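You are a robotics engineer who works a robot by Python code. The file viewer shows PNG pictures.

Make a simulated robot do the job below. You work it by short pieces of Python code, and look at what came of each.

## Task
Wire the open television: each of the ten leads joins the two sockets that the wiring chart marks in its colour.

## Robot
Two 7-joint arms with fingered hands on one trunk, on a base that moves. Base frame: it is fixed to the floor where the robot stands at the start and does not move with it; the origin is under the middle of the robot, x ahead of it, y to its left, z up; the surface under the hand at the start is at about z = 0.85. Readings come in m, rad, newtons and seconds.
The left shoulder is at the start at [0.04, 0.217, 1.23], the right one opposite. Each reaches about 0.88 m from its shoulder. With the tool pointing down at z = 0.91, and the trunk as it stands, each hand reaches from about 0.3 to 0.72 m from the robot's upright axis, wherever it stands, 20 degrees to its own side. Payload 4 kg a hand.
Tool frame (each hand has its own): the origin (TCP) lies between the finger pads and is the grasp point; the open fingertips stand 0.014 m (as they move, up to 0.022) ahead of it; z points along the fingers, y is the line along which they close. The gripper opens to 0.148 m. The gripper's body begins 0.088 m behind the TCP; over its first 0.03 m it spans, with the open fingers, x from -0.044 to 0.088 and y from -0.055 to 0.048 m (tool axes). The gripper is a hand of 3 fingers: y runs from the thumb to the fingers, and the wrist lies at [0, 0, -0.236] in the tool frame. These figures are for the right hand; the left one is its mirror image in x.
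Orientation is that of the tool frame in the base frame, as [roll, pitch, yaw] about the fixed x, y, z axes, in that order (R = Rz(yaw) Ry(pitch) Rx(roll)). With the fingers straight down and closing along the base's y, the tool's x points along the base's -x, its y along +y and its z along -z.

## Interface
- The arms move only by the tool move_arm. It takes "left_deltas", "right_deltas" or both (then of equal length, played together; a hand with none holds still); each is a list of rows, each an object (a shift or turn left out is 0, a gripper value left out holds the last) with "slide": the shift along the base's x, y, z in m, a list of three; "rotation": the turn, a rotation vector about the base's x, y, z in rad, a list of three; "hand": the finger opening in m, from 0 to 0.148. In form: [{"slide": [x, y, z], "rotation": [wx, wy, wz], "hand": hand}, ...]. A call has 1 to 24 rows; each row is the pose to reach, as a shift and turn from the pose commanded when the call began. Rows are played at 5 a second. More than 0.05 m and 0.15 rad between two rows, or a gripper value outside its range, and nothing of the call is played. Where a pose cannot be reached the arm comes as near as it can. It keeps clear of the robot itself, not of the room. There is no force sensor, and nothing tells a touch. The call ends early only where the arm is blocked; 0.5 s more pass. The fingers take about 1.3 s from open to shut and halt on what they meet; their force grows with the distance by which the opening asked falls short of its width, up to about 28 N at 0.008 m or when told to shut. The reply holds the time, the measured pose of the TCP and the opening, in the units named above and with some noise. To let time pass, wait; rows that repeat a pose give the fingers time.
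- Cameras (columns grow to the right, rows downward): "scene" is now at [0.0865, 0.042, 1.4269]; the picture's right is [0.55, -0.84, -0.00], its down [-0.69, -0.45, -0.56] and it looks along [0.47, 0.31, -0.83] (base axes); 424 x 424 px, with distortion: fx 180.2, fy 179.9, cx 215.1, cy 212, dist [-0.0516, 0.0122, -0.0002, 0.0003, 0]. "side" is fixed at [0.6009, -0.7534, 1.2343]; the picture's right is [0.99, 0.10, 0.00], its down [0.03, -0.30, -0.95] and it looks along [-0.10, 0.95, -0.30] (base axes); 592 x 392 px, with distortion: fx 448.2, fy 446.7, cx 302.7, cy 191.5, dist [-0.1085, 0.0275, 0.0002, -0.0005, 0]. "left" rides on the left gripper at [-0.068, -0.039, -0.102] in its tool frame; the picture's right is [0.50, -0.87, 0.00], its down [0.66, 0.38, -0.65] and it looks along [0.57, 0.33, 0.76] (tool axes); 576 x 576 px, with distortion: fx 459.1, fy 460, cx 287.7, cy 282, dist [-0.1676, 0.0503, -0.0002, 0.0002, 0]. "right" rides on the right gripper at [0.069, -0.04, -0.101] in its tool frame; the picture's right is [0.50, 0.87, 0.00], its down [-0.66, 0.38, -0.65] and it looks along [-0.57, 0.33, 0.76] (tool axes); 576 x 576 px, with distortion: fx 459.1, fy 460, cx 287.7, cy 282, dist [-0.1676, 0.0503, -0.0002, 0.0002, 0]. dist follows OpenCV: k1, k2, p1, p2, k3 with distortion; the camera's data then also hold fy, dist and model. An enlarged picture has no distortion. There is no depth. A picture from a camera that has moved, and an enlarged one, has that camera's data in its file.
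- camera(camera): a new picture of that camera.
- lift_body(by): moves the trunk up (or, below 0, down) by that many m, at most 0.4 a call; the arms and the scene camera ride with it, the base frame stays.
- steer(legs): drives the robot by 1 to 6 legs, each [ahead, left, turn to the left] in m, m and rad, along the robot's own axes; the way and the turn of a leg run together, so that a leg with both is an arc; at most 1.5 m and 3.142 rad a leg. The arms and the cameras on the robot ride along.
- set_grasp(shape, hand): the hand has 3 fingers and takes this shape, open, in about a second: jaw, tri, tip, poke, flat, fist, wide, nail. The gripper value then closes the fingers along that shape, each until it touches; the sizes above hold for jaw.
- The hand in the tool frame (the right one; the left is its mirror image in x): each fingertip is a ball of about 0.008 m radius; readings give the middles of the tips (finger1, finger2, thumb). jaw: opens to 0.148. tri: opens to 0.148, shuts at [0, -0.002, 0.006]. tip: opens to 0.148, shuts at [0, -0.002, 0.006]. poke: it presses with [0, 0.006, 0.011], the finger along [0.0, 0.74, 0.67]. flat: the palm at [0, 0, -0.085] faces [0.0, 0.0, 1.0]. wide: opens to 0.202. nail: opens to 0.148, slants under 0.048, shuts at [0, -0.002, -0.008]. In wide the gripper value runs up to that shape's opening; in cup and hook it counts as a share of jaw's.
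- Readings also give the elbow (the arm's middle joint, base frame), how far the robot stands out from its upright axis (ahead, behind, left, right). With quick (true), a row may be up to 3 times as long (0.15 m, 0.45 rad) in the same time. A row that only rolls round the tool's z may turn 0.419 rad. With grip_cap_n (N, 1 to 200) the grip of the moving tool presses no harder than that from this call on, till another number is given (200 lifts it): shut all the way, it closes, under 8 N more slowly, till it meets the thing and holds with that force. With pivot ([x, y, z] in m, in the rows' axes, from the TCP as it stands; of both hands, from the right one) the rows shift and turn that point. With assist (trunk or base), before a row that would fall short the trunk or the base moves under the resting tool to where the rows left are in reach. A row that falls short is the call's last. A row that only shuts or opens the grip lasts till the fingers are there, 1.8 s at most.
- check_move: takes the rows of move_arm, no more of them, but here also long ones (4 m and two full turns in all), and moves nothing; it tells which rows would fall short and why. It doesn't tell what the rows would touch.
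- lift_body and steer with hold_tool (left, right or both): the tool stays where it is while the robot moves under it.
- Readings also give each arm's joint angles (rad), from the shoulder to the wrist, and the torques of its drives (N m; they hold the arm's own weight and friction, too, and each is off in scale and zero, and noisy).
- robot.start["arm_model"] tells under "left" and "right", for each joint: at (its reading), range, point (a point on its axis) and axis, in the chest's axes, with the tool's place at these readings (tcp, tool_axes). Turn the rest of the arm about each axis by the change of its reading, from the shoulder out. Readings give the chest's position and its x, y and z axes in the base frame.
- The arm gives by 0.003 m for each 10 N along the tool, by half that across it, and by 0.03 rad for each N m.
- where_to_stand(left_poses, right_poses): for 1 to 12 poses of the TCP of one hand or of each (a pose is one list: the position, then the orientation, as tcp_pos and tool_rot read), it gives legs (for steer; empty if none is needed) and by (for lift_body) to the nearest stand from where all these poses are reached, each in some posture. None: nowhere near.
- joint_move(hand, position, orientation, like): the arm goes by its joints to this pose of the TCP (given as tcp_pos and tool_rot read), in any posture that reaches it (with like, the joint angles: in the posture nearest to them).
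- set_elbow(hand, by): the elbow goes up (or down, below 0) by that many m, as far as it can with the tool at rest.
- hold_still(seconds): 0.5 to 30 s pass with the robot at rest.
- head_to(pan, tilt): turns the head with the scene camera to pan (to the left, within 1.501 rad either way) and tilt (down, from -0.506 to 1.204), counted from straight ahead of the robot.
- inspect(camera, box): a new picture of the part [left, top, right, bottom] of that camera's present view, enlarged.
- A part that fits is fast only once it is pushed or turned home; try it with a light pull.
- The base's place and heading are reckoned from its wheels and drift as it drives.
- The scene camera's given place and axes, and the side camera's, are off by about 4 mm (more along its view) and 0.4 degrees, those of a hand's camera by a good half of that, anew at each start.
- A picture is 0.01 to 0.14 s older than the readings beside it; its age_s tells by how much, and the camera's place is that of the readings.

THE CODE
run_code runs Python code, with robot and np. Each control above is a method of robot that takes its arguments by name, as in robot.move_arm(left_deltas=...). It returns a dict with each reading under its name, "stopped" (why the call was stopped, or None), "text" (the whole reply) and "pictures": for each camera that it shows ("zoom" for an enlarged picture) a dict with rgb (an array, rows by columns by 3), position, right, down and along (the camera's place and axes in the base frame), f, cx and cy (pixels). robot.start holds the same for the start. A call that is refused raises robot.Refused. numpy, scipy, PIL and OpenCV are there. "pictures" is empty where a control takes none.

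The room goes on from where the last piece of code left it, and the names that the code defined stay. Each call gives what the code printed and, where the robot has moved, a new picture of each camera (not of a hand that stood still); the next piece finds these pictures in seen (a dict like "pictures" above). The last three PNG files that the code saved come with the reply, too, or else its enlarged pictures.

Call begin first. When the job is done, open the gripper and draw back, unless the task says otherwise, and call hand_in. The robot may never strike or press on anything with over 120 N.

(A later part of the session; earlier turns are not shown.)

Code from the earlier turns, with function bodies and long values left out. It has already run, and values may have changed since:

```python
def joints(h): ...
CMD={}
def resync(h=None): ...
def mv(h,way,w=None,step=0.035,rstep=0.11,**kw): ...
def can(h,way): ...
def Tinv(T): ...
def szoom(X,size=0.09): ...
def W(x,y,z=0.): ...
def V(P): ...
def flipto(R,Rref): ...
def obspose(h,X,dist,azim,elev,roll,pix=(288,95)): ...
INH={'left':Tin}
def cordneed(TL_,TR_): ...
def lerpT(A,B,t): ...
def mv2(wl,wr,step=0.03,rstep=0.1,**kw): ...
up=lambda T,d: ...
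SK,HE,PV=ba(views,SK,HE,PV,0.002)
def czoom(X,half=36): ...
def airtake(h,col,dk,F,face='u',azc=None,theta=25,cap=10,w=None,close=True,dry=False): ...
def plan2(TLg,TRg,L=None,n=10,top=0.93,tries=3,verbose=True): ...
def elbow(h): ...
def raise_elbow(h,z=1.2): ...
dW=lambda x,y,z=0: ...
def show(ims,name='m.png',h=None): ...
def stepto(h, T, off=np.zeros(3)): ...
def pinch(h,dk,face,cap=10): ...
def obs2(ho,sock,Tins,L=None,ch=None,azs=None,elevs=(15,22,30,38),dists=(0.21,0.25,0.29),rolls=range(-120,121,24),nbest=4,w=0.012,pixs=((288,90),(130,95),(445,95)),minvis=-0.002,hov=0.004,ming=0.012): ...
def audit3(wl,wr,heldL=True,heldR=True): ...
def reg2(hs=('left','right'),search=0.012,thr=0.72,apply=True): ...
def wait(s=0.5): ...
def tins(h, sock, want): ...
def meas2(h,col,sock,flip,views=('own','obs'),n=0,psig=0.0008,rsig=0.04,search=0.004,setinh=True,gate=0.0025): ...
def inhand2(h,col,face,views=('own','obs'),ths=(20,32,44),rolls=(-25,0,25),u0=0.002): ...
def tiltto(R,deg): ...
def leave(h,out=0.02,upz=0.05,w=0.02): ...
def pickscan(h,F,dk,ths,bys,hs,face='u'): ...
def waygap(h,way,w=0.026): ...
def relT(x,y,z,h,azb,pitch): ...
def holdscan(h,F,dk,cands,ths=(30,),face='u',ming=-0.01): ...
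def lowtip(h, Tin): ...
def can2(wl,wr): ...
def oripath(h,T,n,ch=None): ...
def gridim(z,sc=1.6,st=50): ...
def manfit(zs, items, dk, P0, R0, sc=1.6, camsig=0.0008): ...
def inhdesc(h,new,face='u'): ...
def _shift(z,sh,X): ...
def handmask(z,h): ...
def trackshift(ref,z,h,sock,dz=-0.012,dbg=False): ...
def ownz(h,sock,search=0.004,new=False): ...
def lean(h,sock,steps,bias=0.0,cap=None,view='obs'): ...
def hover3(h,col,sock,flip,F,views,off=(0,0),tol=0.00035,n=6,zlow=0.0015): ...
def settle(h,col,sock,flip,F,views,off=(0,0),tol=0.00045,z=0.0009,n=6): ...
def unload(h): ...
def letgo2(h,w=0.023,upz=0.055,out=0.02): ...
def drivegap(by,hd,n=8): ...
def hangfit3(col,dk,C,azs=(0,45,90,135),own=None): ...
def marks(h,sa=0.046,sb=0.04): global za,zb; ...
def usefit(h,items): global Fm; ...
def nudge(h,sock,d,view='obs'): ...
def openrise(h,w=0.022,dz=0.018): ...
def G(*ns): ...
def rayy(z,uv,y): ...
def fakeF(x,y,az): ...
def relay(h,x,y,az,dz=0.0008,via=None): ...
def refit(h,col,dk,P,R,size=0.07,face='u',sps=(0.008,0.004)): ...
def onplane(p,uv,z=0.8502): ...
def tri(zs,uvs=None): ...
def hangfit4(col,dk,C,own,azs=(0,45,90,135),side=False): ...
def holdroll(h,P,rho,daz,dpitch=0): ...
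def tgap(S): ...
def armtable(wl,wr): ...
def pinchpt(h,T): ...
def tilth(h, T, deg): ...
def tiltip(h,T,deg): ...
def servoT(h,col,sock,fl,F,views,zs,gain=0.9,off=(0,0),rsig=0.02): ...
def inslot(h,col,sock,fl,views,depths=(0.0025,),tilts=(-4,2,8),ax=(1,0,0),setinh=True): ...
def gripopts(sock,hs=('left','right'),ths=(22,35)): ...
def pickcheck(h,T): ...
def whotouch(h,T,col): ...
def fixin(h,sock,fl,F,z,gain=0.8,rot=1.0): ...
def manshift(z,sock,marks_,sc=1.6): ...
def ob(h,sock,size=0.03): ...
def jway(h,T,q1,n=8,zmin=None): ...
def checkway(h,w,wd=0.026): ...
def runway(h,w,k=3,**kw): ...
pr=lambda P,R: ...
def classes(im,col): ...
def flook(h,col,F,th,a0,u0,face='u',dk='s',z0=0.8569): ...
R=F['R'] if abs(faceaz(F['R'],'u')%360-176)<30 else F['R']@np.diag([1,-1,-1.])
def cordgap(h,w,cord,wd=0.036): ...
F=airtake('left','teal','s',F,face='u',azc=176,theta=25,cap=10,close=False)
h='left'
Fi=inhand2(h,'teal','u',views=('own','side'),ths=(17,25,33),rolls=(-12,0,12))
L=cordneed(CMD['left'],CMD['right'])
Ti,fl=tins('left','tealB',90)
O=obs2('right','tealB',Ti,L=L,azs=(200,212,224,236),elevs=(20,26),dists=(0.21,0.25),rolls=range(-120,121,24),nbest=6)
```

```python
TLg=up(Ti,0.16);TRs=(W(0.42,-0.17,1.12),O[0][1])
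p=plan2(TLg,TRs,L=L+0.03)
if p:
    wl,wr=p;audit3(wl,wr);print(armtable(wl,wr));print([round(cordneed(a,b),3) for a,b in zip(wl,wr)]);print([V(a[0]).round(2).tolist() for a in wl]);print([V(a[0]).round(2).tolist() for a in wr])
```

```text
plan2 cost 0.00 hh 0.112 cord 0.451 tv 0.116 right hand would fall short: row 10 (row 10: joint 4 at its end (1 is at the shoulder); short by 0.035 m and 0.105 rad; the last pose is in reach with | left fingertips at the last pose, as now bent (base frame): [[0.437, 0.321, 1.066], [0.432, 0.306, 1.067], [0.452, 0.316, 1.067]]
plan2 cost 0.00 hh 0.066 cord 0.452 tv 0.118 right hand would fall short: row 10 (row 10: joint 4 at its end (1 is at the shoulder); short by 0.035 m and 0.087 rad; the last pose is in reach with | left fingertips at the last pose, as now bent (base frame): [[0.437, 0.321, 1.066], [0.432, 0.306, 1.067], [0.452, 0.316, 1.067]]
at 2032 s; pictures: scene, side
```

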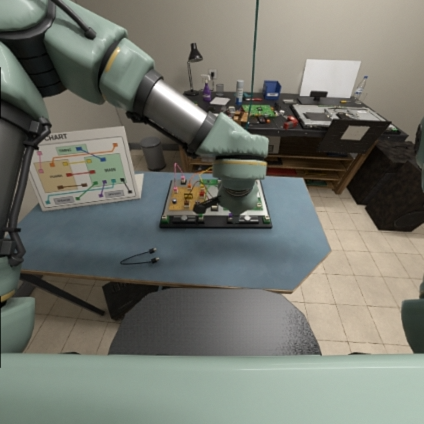

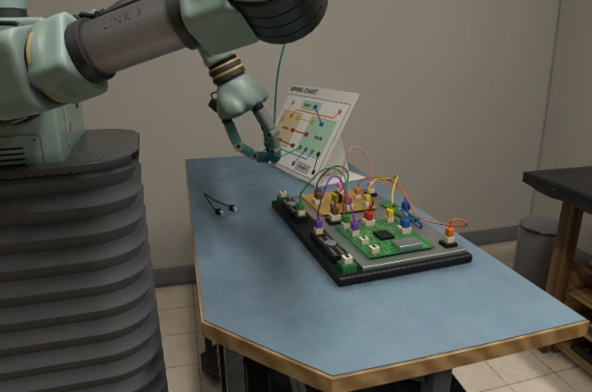

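```python
TRs=(O[1][0]+dW(0.0,-0.06,0.16),O[1][1])
p=plan2(TLg,TRs,L=L+0.03)
if p:
    wl,wr=p;audit3(wl,wr);print(armtable(wl,wr));print([round(cordneed(a,b),3) for a,b in zip(wl,wr)]);print([V(a[0]).round(2).tolist() for a in wl]);print([V(a[0]).round(2).tolist() for a in wr])
```

```text
plan2 cost 0.00 hh 0.083 cord 0.449 tv 0.116 True
full gap 0.001 (start 0.107) min|j6| 0.87 cords 0.092 chart 0.181 [ 2.   0.8 -2.1  1.5 -1.2  1.4 -0.3] [ 1.1  0.4 -0.9  2.1  1.4 -1.5  0.7]
{'left': np.float64(0.26190000000000013), 'right': np.float64(0.1390000000000001)}
[np.float64(0.449), np.float64(0.409), np.float64(0.371), np.float64(0.334), np.float64(0.301), np.float64(0.271), np.float64(0.248), np.float64(0.235), np.float64(0.238), np.float64(0.255)]
[[0.44, -0.14, 1.05], [0.45, -0.11, 1.06], [0.46, -0.08, 1.06], [0.47, -0.06, 1.06], [0.48, -0.03, 1.06], [0.49, -0.0, 1.06], [0.5, 0.02, 1.06], [0.51, 0.05, 1.07], [0.52, 0.07, 1.07], [0.53, 0.1, 1.07]]
[[0.46, -0.12, 1.49], [0.46, -0.11, 1.45], [0.46, -0.1, 1.41], [0.47, -0.1, 1.36], [0.47, -0.09, 1.32], [0.48, -0.08, 1.28], [0.48, -0.07, 1.24], [0.49, -0.06, 1.2], [0.49, -0.05, 1.16], [0.5, -0.05, 1.12]]
at 2032 s; pictures: scene, side
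```

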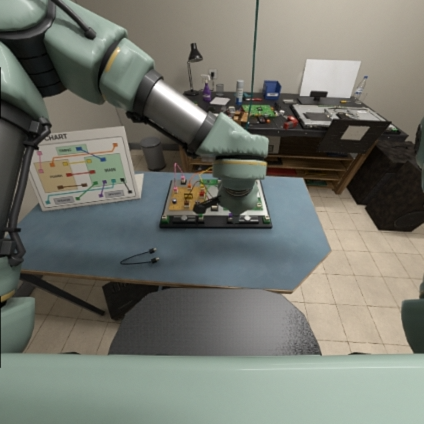

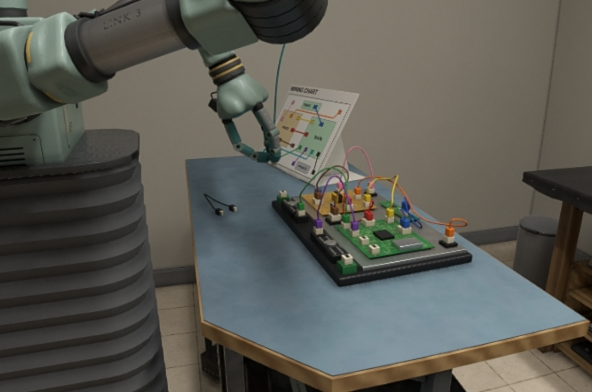

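```python
ts=np.arange(1,11)/10
wr2=[(t[0]+dW(0.02,-0.10,-0.03)*np.sin(np.pi*s),t[1]) for t,s in zip(wr,ts)]
g=audit3(wl,wr2);print(armtable(wl,wr2));print([round(float(cordneed(a,b)),3) for a,b in zip(wl,wr2)]);ok,t=can2(wl,wr2);print(ok)
```

```text
full gap 0.073 (start 0.112) min|j6| 0.87 cords 0.092 chart 0.181 [ 2.   0.8 -2.1  1.5 -1.2  1.4 -0.3] [ 1.1  0.3 -0.8  2.1  1.5 -1.6  0.7]
{'left': np.float64(0.26190000000000013), 'right': np.float64(0.11809999999999996)}
[0.442, 0.401, 0.37, 0.346, 0.328, 0.312, 0.297, 0.282, 0.268, 0.255]
True
at 2032 s; pictures: scene, side
```

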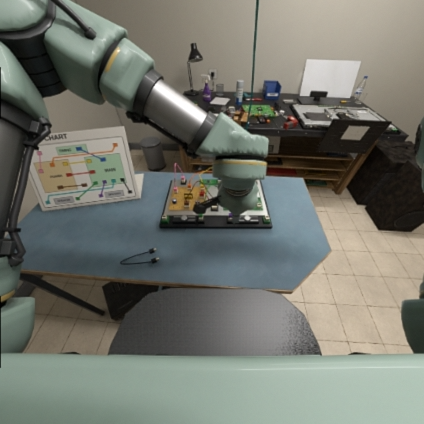

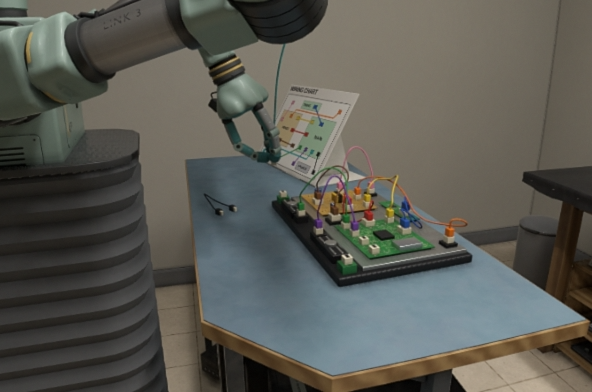

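```python
mv2(wl,wr2,step=0.025);wait(1.0);print(joints('left'),joints('right'));show([szoom(W(0.48,0,1.03),0.45)['rgb'],czoom(W(0.48,0,1.03),110)['rgb']],h=600)
```

```text
left at [0.4406 0.3123 1.0703] err mm [1.8 0.9 0.9] deg [-0.4 -0.3  0. ] w 0.0096
right at [0.4724 0.1667 1.1152] err mm [-0.1  0.2 -0.9] deg [ 0.1 -0.  -0.1] w 0.0122
[ 2.025  0.766 -2.065  1.545 -1.26   1.374 -0.316] [ 1.052  0.353 -0.757  2.136  1.477 -1.634  0.749]
at 2039 s; pictures: scene, right, left, side, m.png
```

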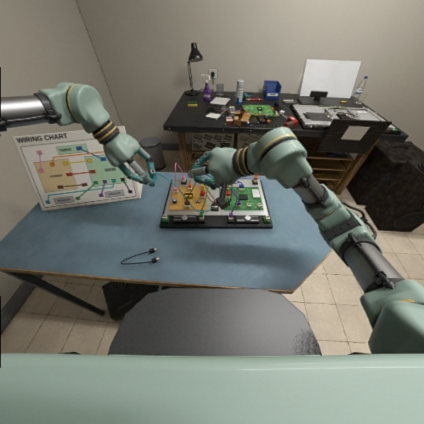

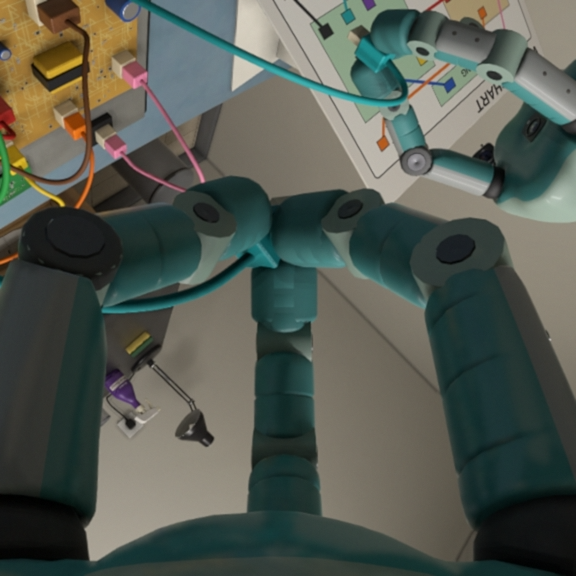

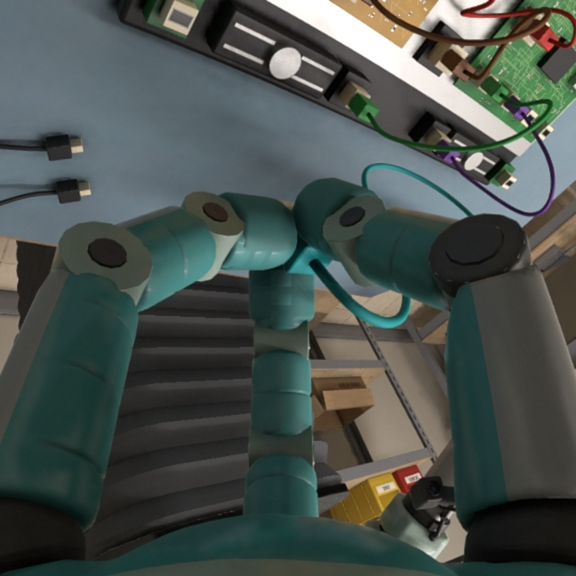

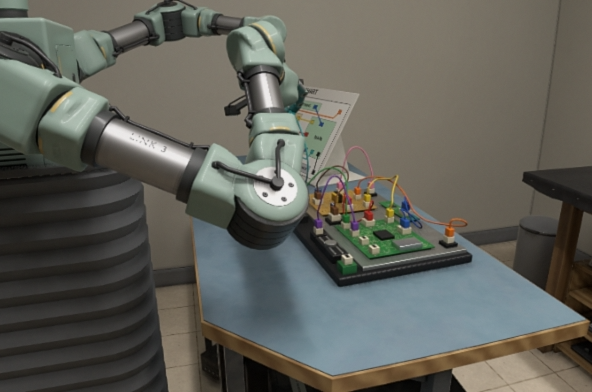

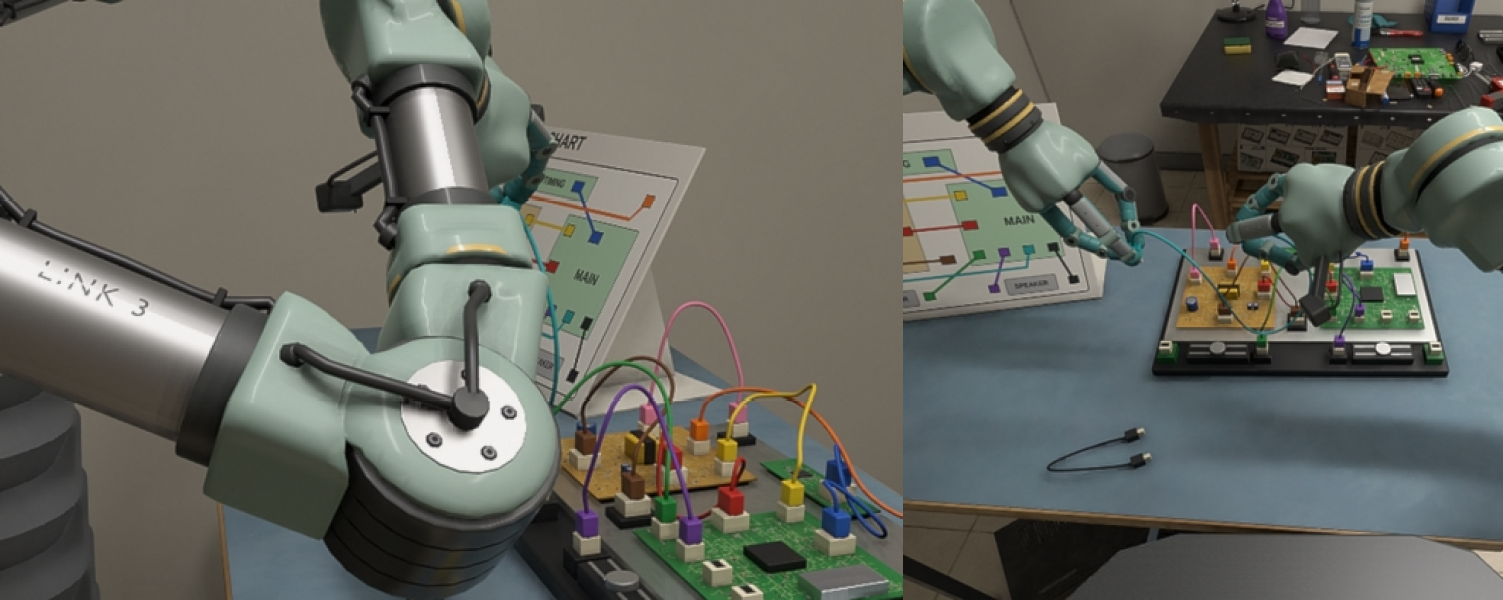

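```python
To=O[0];n=8;ts=np.arange(1,n+1)/n;TLg=up(Ti,0.03)
wl=[(lerpT(CMD['left'],TLg,s)[0]+dW(-0.05,0,0.02)*np.sin(np.pi*s)**0.7,lerpT(CMD['left'],TLg,s)[1]) for s in ts]
wr=[(lerpT(CMD['right'],To,s)[0]+dW(-0.04,0,0)*np.sin(np.pi*s)**0.7,lerpT(CMD['right'],To,s)[1]) for s in ts]
wl[-1]=TLg;wr[-1]=To
g=audit3(wl,wr);print(armtable(wl,wr));ok,t=can2(wl,wr);print(ok,'' if ok else t);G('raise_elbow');print(V(elbow('right')) if callable(elbow) else '')
```

```text
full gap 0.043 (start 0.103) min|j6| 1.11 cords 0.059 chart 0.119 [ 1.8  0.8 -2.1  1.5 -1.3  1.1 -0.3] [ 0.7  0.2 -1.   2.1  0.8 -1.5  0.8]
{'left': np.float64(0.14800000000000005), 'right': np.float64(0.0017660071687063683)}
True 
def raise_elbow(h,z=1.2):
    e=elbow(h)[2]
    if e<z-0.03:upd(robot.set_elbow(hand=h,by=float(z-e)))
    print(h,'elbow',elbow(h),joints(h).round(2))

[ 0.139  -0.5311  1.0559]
at 2039 s; pictures: scene, side
```

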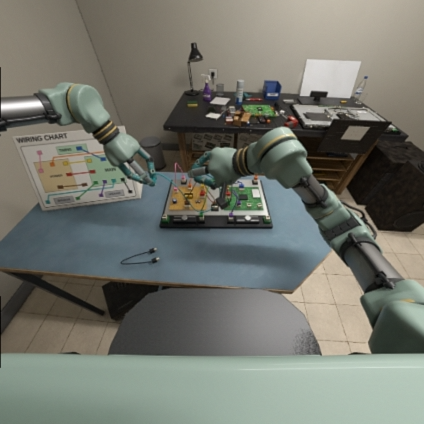

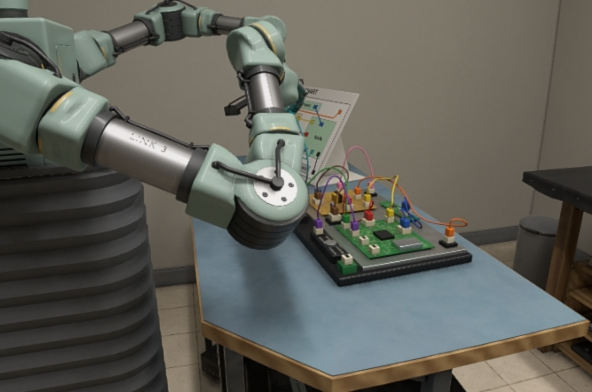

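```python
raise_elbow('right',1.19);resync('right')
wr=[(lerpT(CMD['right'],To,s)[0]+dW(-0.04,0,0)*np.sin(np.pi*s)**0.7,lerpT(CMD['right'],To,s)[1]) for s in ts];wr[-1]=To
g=audit3(wl,wr);at=armtable(wl,wr);print(at);ok,t=can2(wl,wr);print(ok,'' if ok else t)
if ok and g>0.02 and min(at.values())>0.03:
    mv2(wl[:5],wr[:5],step=0.02);wait(0.8);print(V(elbow('right')));show([szoom(W(0.48,0,0.95),0.35)['rgb'],czoom(W(0.46,0,0.92),70)['rgb']],h=600)
```

```text
right elbow [ 0.3546 -0.493   1.1849] [ 1.48  0.57 -1.33  2.13  1.31 -1.05  0.87]
full gap 0.043 (start 0.103) min|j6| 1.08 cords 0.059 chart 0.119 [ 1.8  0.8 -2.1  1.5 -1.3  1.1 -0.3] [ 1.1  0.3 -1.5  2.1  0.7 -1.3  1.3]
{'left': np.float64(0.14800000000000005), 'right': np.float64(0.09730000000000007)}
True 
left at [0.3961 0.2927 1.0071] err mm [ 0.1  1.  -0. ] deg [-0.4 -0.2  0. ] w 0.0096
right at [0.4085 0.1844 1.0145] err mm [-3.6 -0.9 -1.6] deg [-0.3  0.3  0.1] w 0.0128
[ 0.1489 -0.5445  1.091 ]
at 2044 s; pictures: scene, right, left, side, m.png
```

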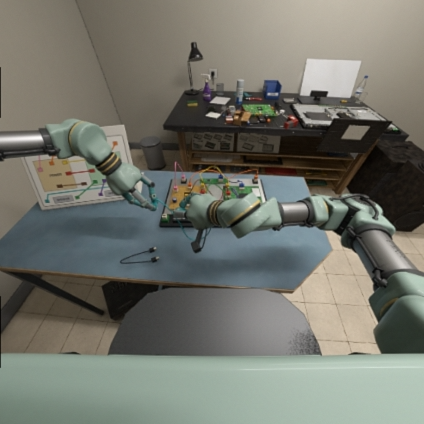

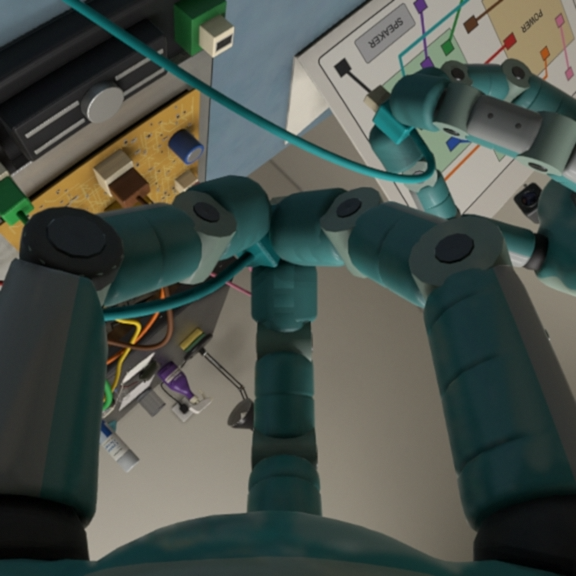

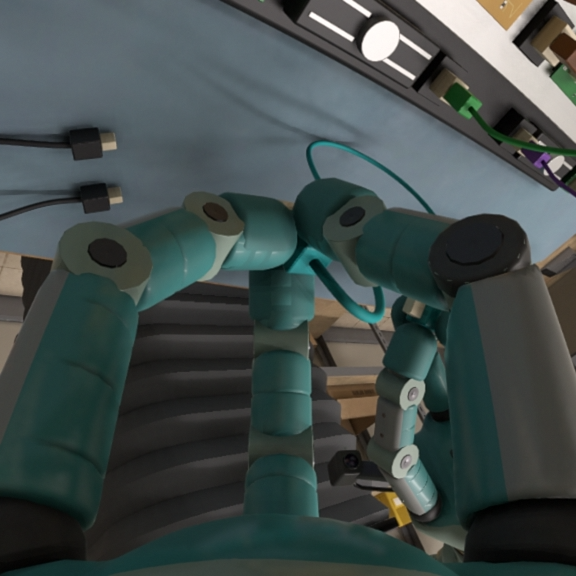

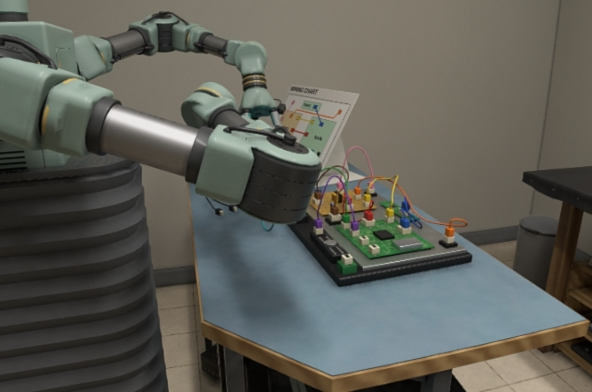

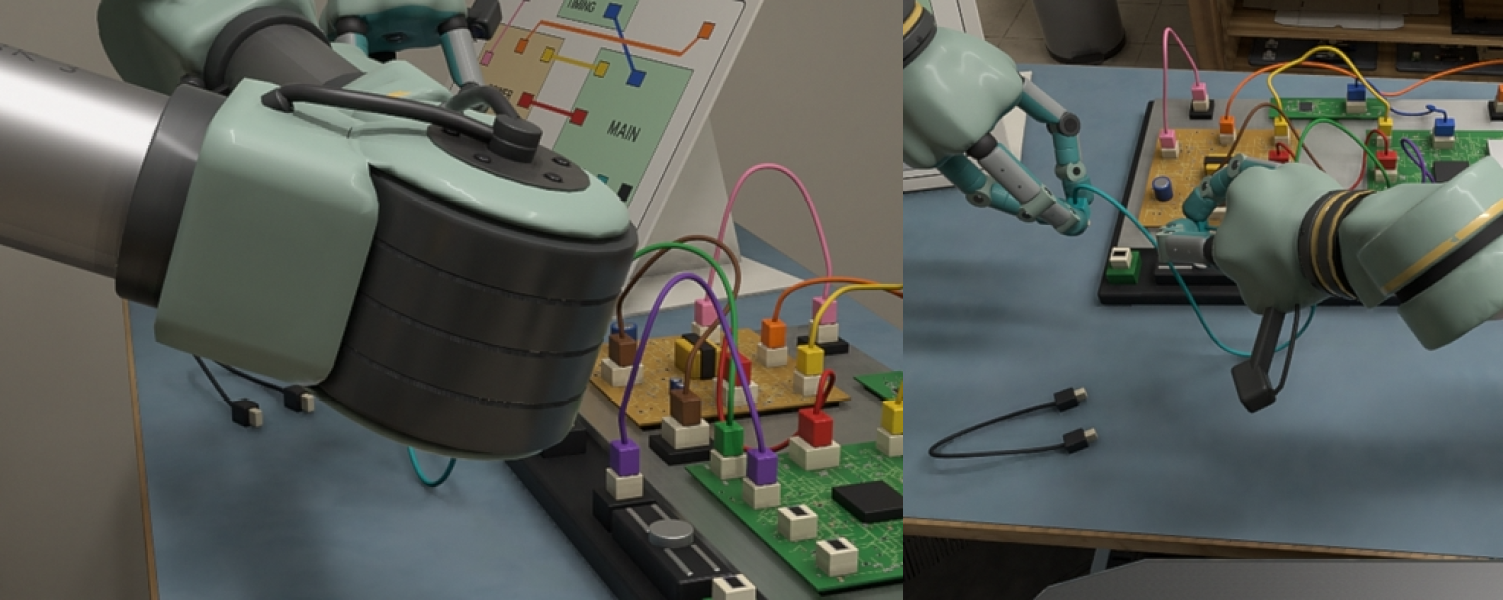

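```python
mv2(wl[5:],wr[5:],step=0.015);wait(0.8);print(V(elbow('right')));reg2()
Fi=inhand2('left','teal','u',views=('own','obs'),ths=(17,25,33),rolls=(-12,0,12));show(Fi['ims']+[czoom(W(0.46,0,0.92),60)['rgb']],h=500);print(lowtip('left',Fi['new']))
```

```text
left at [0.4377 0.3088 0.9377] err mm [-1.  -2.6 -1.7] deg [0.  0.1 0. ] w 0.0098
right at [0.4314 0.2227 0.9561] err mm [ 0.9  1.  -0. ] deg [-0.   0.2 -0. ] w 0.0128
[ 0.15   -0.5135  1.0389]
reg2 ['l:tealB', 'r:tealB'] shift [ 0.8 -0.3] yaw -0.01 res 1.4
[77, 76, 75, 75, 74, 74] vs nominal30: dP(a,u,s) [-0.4  0.7 -0.2] dR [ 0.5  0.3 -4.1] theta 26
[[ -8.9  13.    0.6]
 [ -9.5   2.7 -11.4]
 [-10.2   1.3  11. ]]
at 2047 s; pictures: scene, right, left, side, m.png
```

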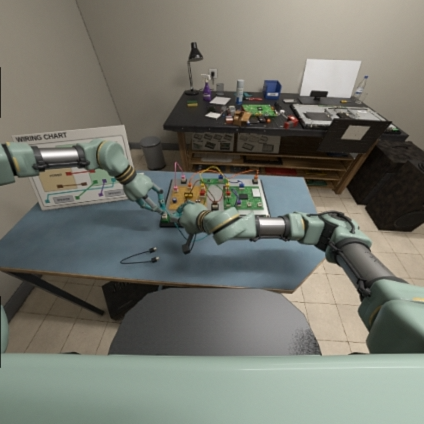

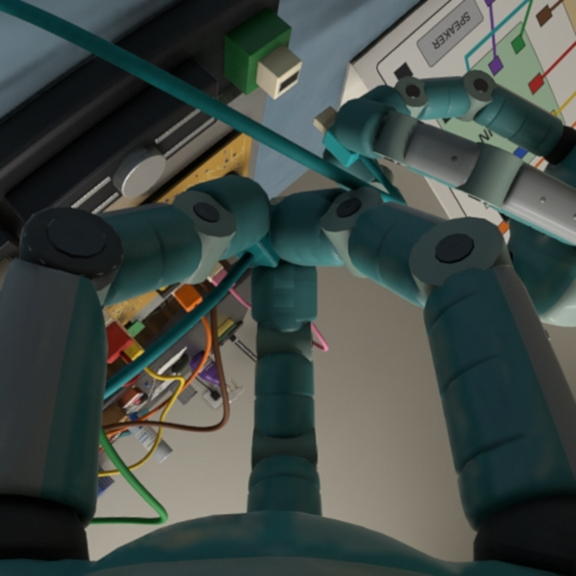

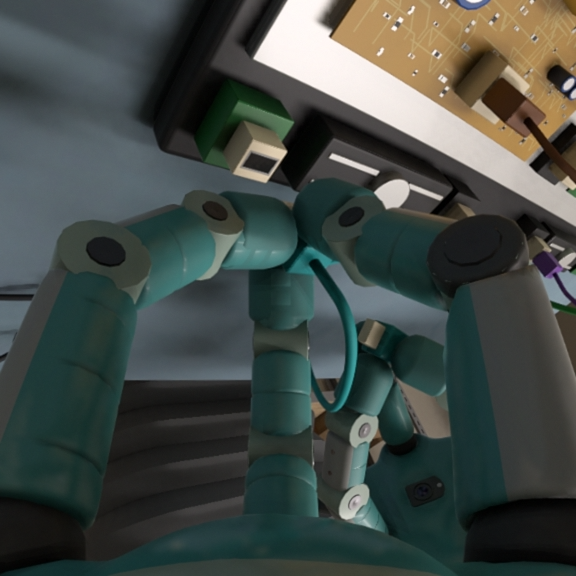

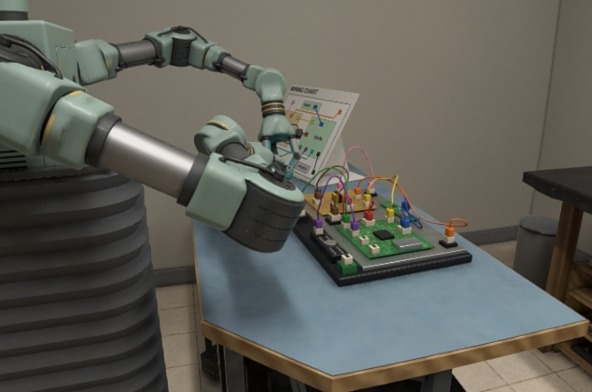

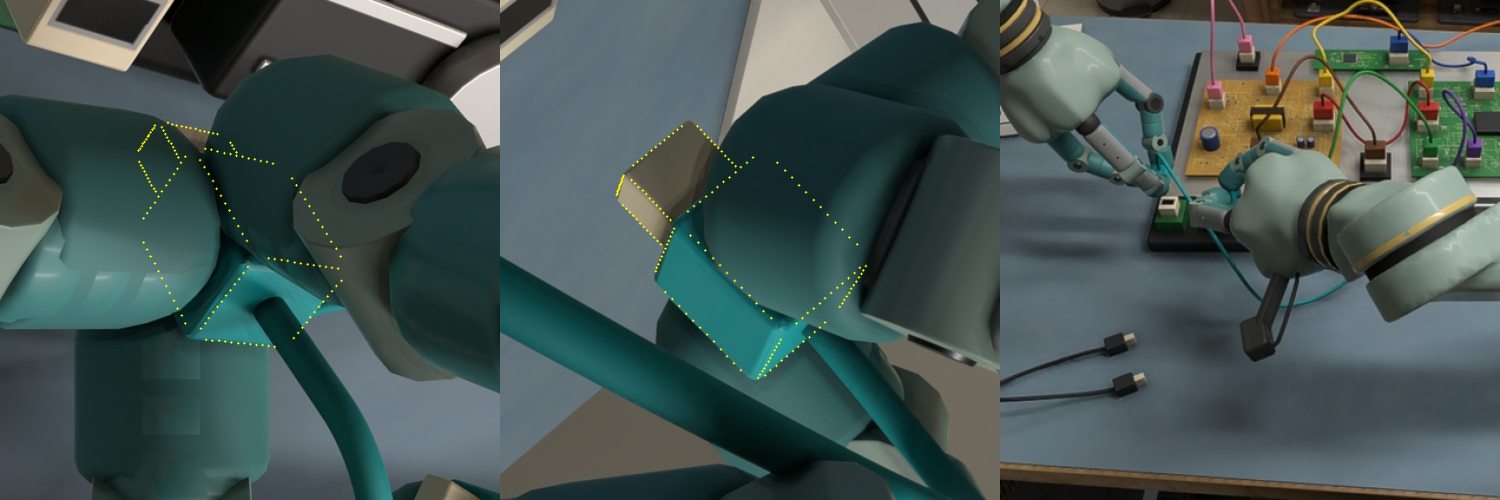

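```python
h='left';sock='tealB';col='teal';INH[h]=Fi['new'];Ti,fl=tins(h,sock,90);stepto(h,up(Ti,0.018));views=('own','obs')
F=meas2(h,col,sock,fl,views,new=True,gate=0.004,psig=0.001,rsig=0.02);show(F['ims'],h=600)
```

```text
left tealB flip 1 z [ 0.01 -0.44 -0.9 ] cords {} plugs 0.075
tip-slot [ 1.4  0.3 11.6] rot [-1.8  0.4 -0.6] inl 40/53 cam [[0.6, 0.3], [-1.2, 1.0]] vs hand [ 0.  -0.3 -0.1] [-1.8  0.2 -0.3]
at 2049 s; pictures: scene, left, side, m.png
```

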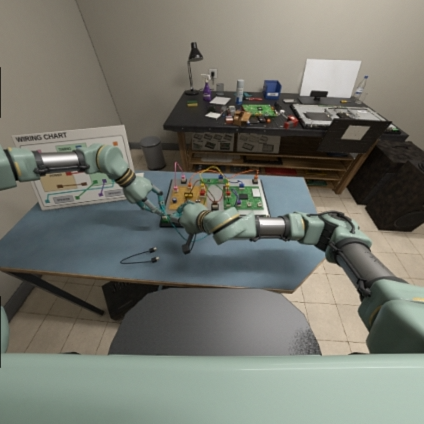

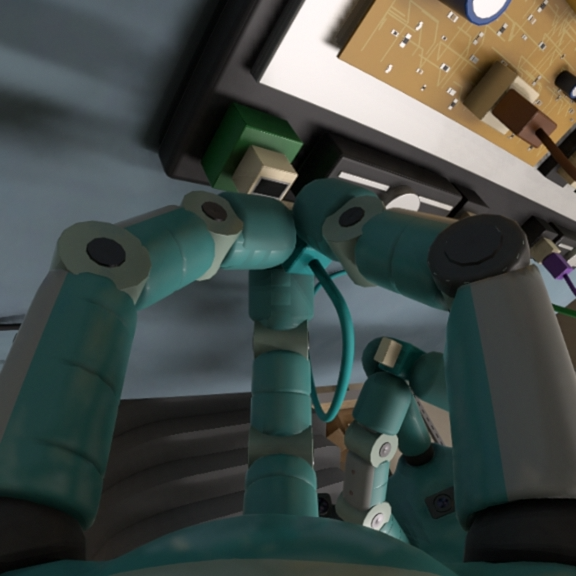

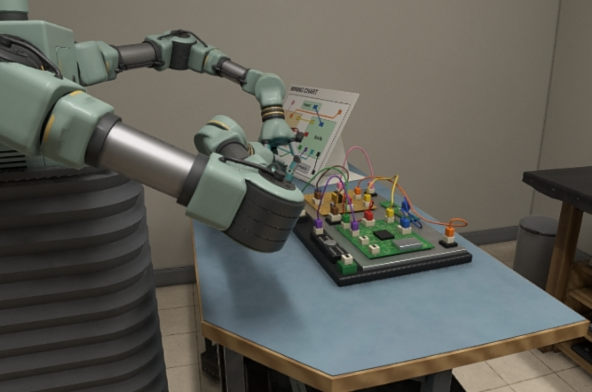

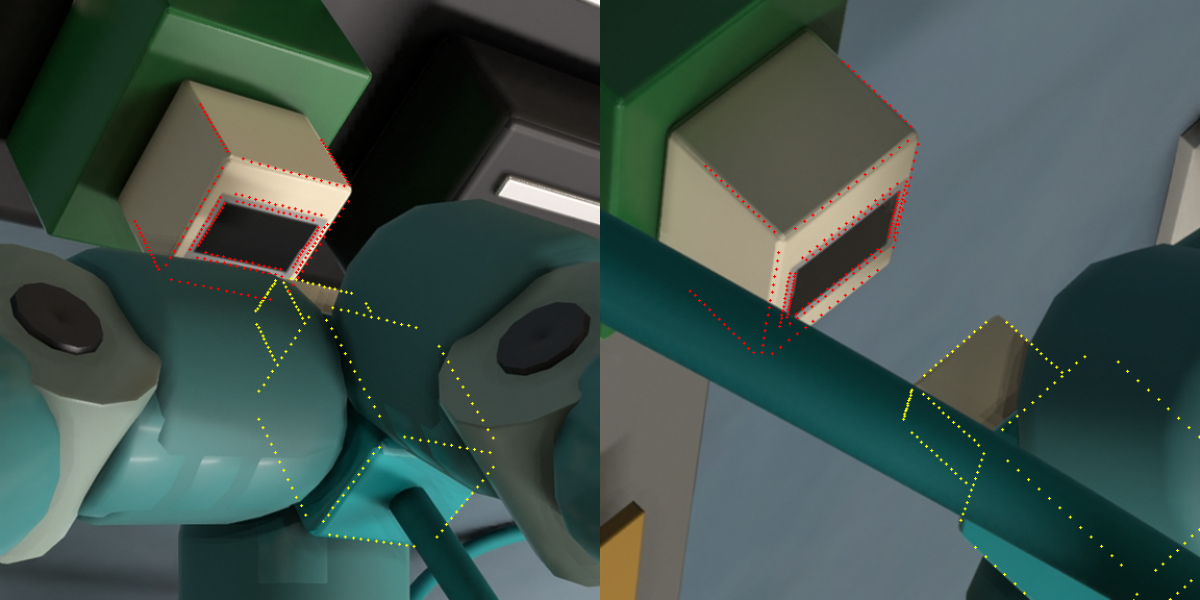

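```python
To=obspose('right',SK[sock],0.22,200,20,48,(288,90));wr=[lerpT(CMD['right'],To,s) for s in(0.5,1)];wl=[CMD['left']]*2
g=audit3(wl,wr);at=armtable(wl,wr);print(at)
if g>0.02 and min(at.values())>0.03 and can('right',wr)[0]:mv('right',wr,step=0.01);wait(0.8)
F=meas2(h,col,sock,fl,views,new=True,gate=0.004,psig=0.001,rsig=0.02);show(F['ims'],h=600)
```

```text
full gap 0.043 (start 0.044) min|j6| 1.08 cords 0.064 chart 0.112 [ 1.8  0.8 -2.1  1.5 -1.3  1.1 -0.3] [ 1.   0.2 -1.4  2.1  0.7 -1.7  1.6]
{'left': np.float64(0.13700000000000015), 'right': np.float64(0.07210000000000014)}
right at [0.4072 0.2197 0.9589] err mm [-0.2  0.3 -0.6] deg [-0.1 -0.   0.3] w 0.0128
tip-slot [ 1.3  0.8 11.5] rot [-0.6  0.5 -0.3] inl 67/84 cam [[0.6, 0.3], [-1.2, 1.3]] vs hand [-0.   0.3 -0. ] [1.2 0.1 0.3]
at 2051 s; pictures: scene, right, side, m.png
```

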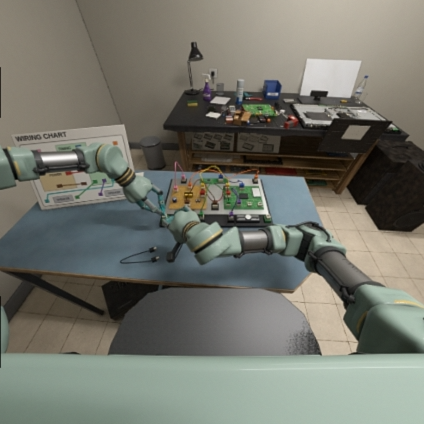

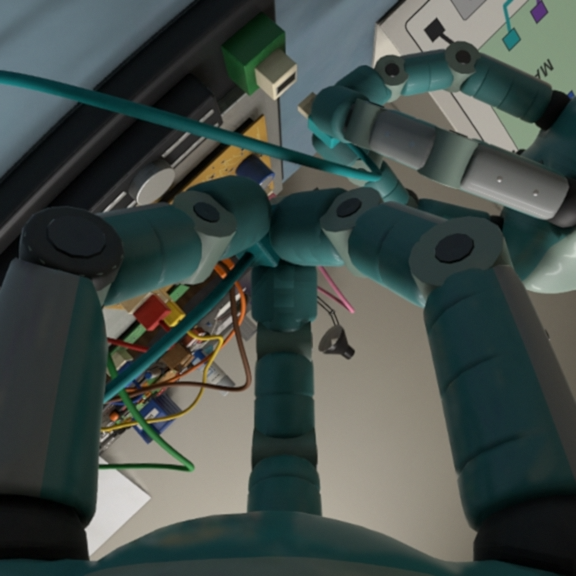

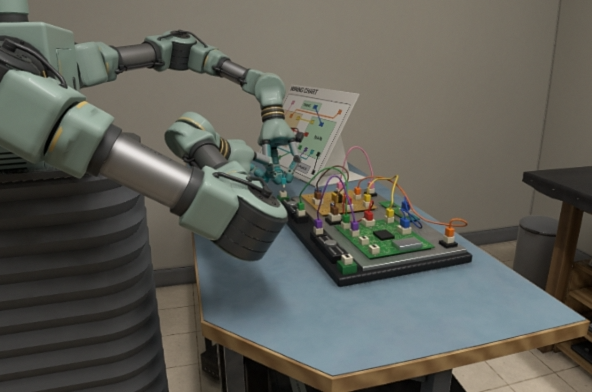

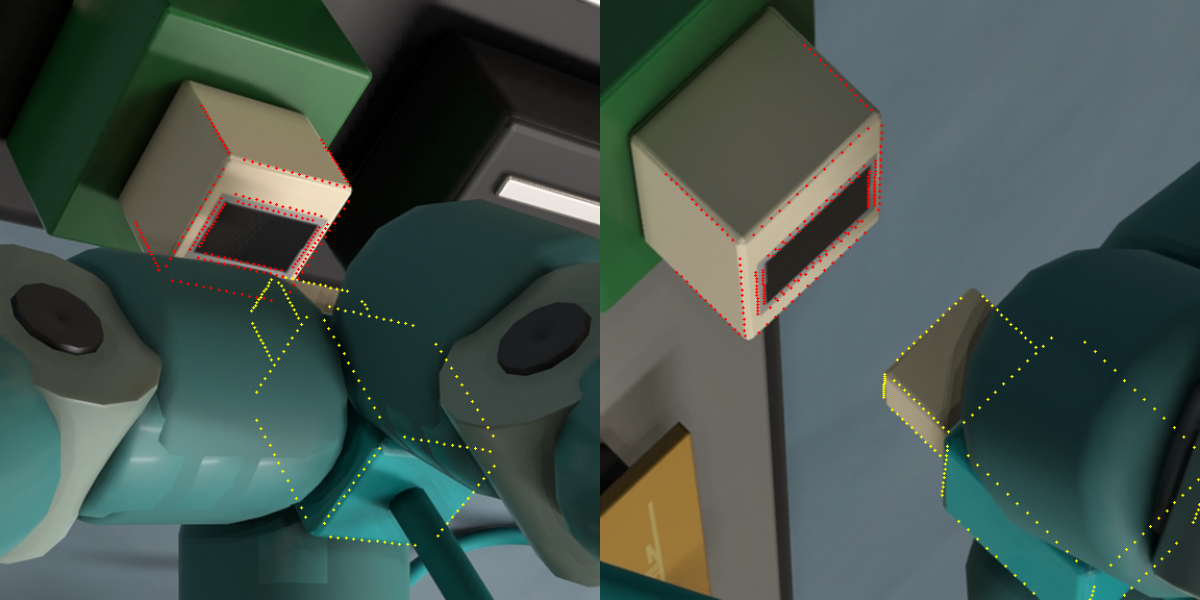

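```python
F=servoT(h,col,sock,fl,F,views,(0.006,0.003));F,ok=settle(h,col,sock,fl,F,views);print(ok);show(F['ims']+[szoom(SK[sock]+[0,0,0.004],0.04)['rgb']],h=520)
```

```text
track n 17 [0.5 0.5] edge fix [-0.2  0. ] sc 27/37 tip-slot [ 0.3 -0.4  6.4] rot [ 0.1 -0.7  0.3] inl 86/89 cam [[0.4, 0.5], [-1.1, 1.3]] vs hand [0.9 1.1 1.3] [ 0.7 -1.1  0.5]
   track n 14 [0.1 0. ] edge fix [0.5 0.2] sc 13/37 tip-slot [0.6 0.5 2.9] rot [ 0.5 -1.1  0.4] inl 87/90 cam [[0.1, 0.0], [-1.2, 1.1]] vs hand [-0.4 -0.4 -0.6] [ 0.2 -0.4  0.1]
   track n 12 [0.5 0.4] edge fix [0.2 0.1] sc 12/37 tip-slot [-0.3 -0.4  1.2] rot [ 0.5 -0.9  0.5] inl 83/89 cam [[0.5, 0.4], [-1.1, 1.3]] vs hand [-0.3 -0.2 -0.2] [0.1 0.1 0.1]
   track n 15 [-0.2  0.2] edge fix [0.1 0.1] sc 12/37 tip-slot [0.1 0.6 1.6] rot [ 0.4 -1.   0.6] inl 81/88 cam [[-0.2, 0.2], [-1.1, 1.2]] vs hand [-0.2 -0.4 -0.2] [-0.2 -0.1  0.1]
   track n 10 [-0.4 -0.9] edge fix [0.4 0.2] sc 13/37 tip-slot [-0.3 -0.2  1.8] rot [ 0.3 -0.8  0.5] inl 83/90 cam [[-0.4, -0.9], [-1.1, 1.2]] vs hand [0.4 0.6 0.4] [-0.   0.2 -0. ]
True
at 2056 s; pictures: scene, left, side, m.png
```

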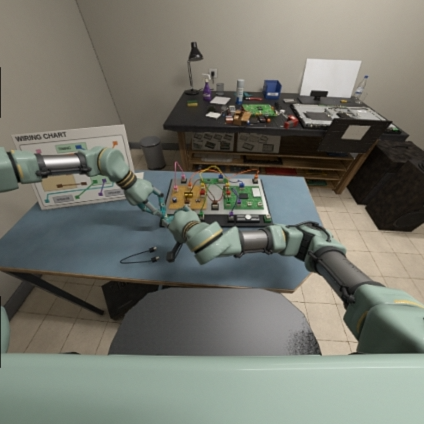

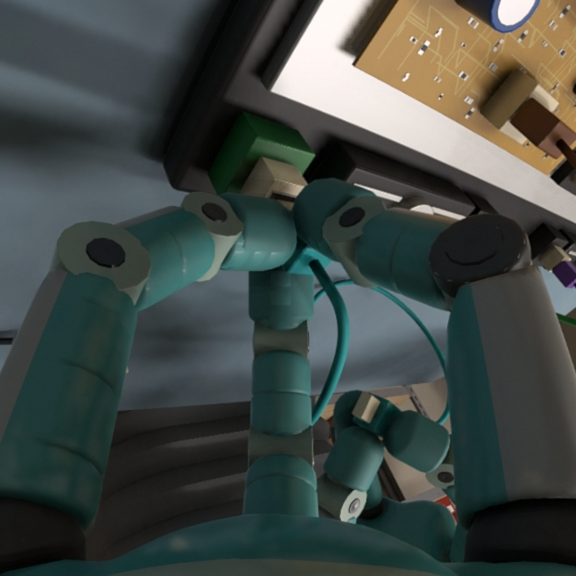

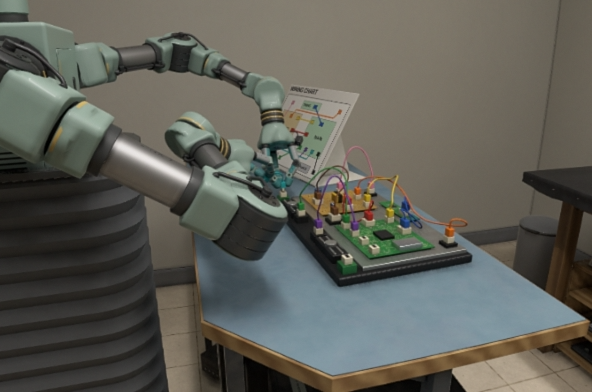

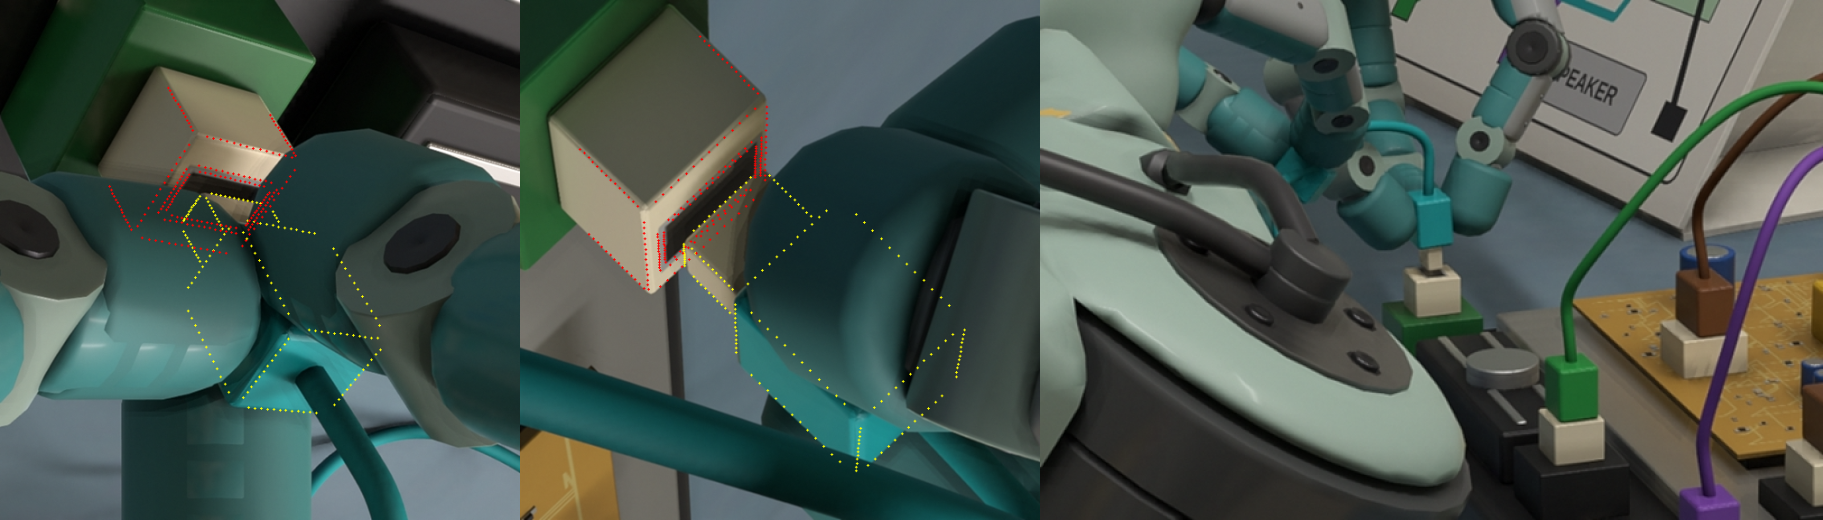

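```python
resync(h);sz=lambda:szoom(SK[sock]+[0,0,0.004],0.015)['rgb'][60:330,160:430]
s0=sz();a=nudge(h,sock,(0.0002,0.0001,-0.002));b=nudge(h,sock,(0,0,-0.0018));show([s0,a,b,sz()],h=480)
```

```text
tool above seat 7.8 true lag 0.4 lat [0.2 0. ]
tool above seat 6.6 true lag 1.0 lat [1.5 0.1]
at 2058 s; pictures: scene, left, side, m.png
```

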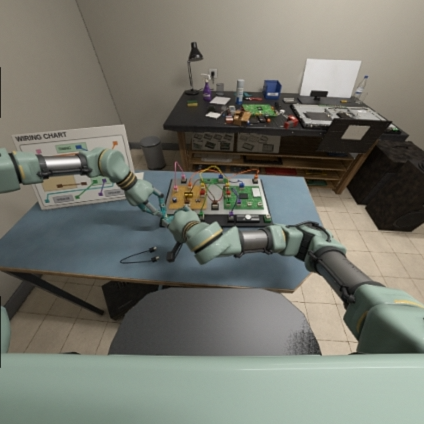

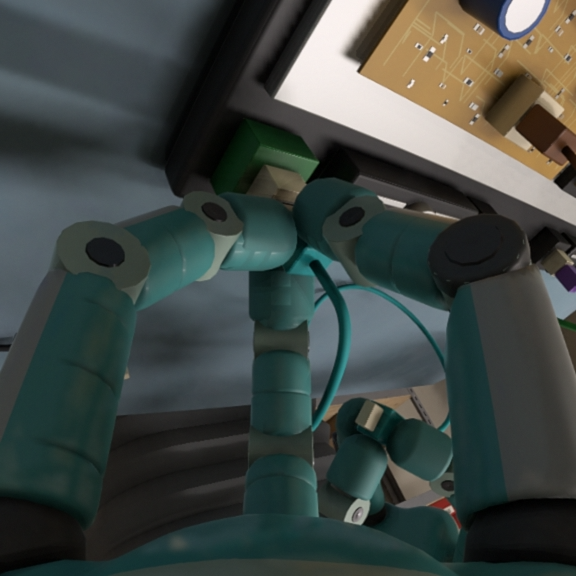

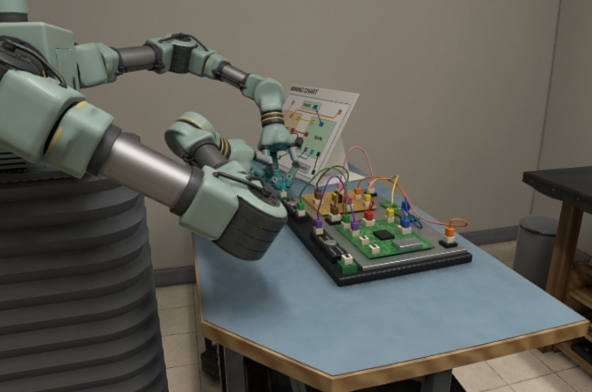

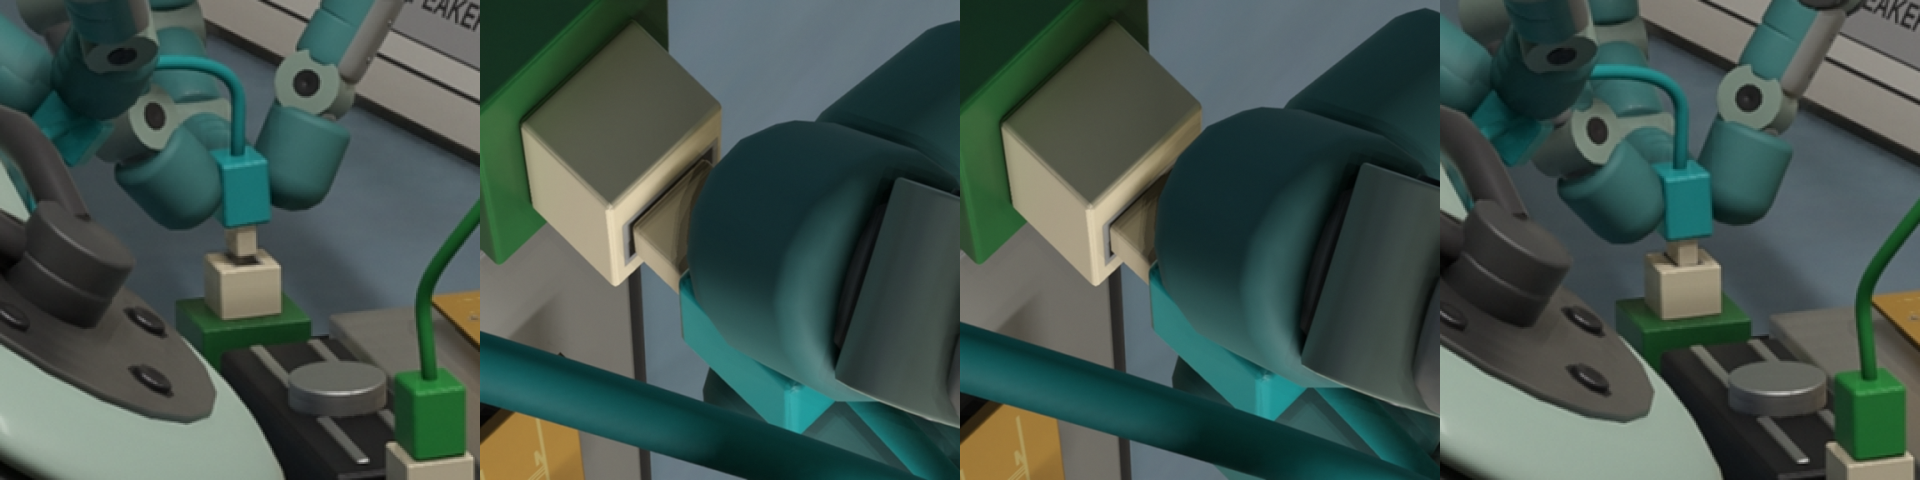

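```python
ims=lean(h,sock,(0.002,0.002,0.0015),cap=12);show(ims+[sz()],h=480)
```

```text
tool above seat 5.5 true lag 1.9 lat [ 0.6 -0.3] [-3.7  1.9  0.8]
tool above seat 5.1 true lag 3.5 lat [0.7 0. ] [-3.7  1.9  0.8]
tool above seat 3.0 true lag 2.9 lat [0.4 0.8] [-3.7  1.9  0.8]
at 2063 s; pictures: scene, side, m.png
```

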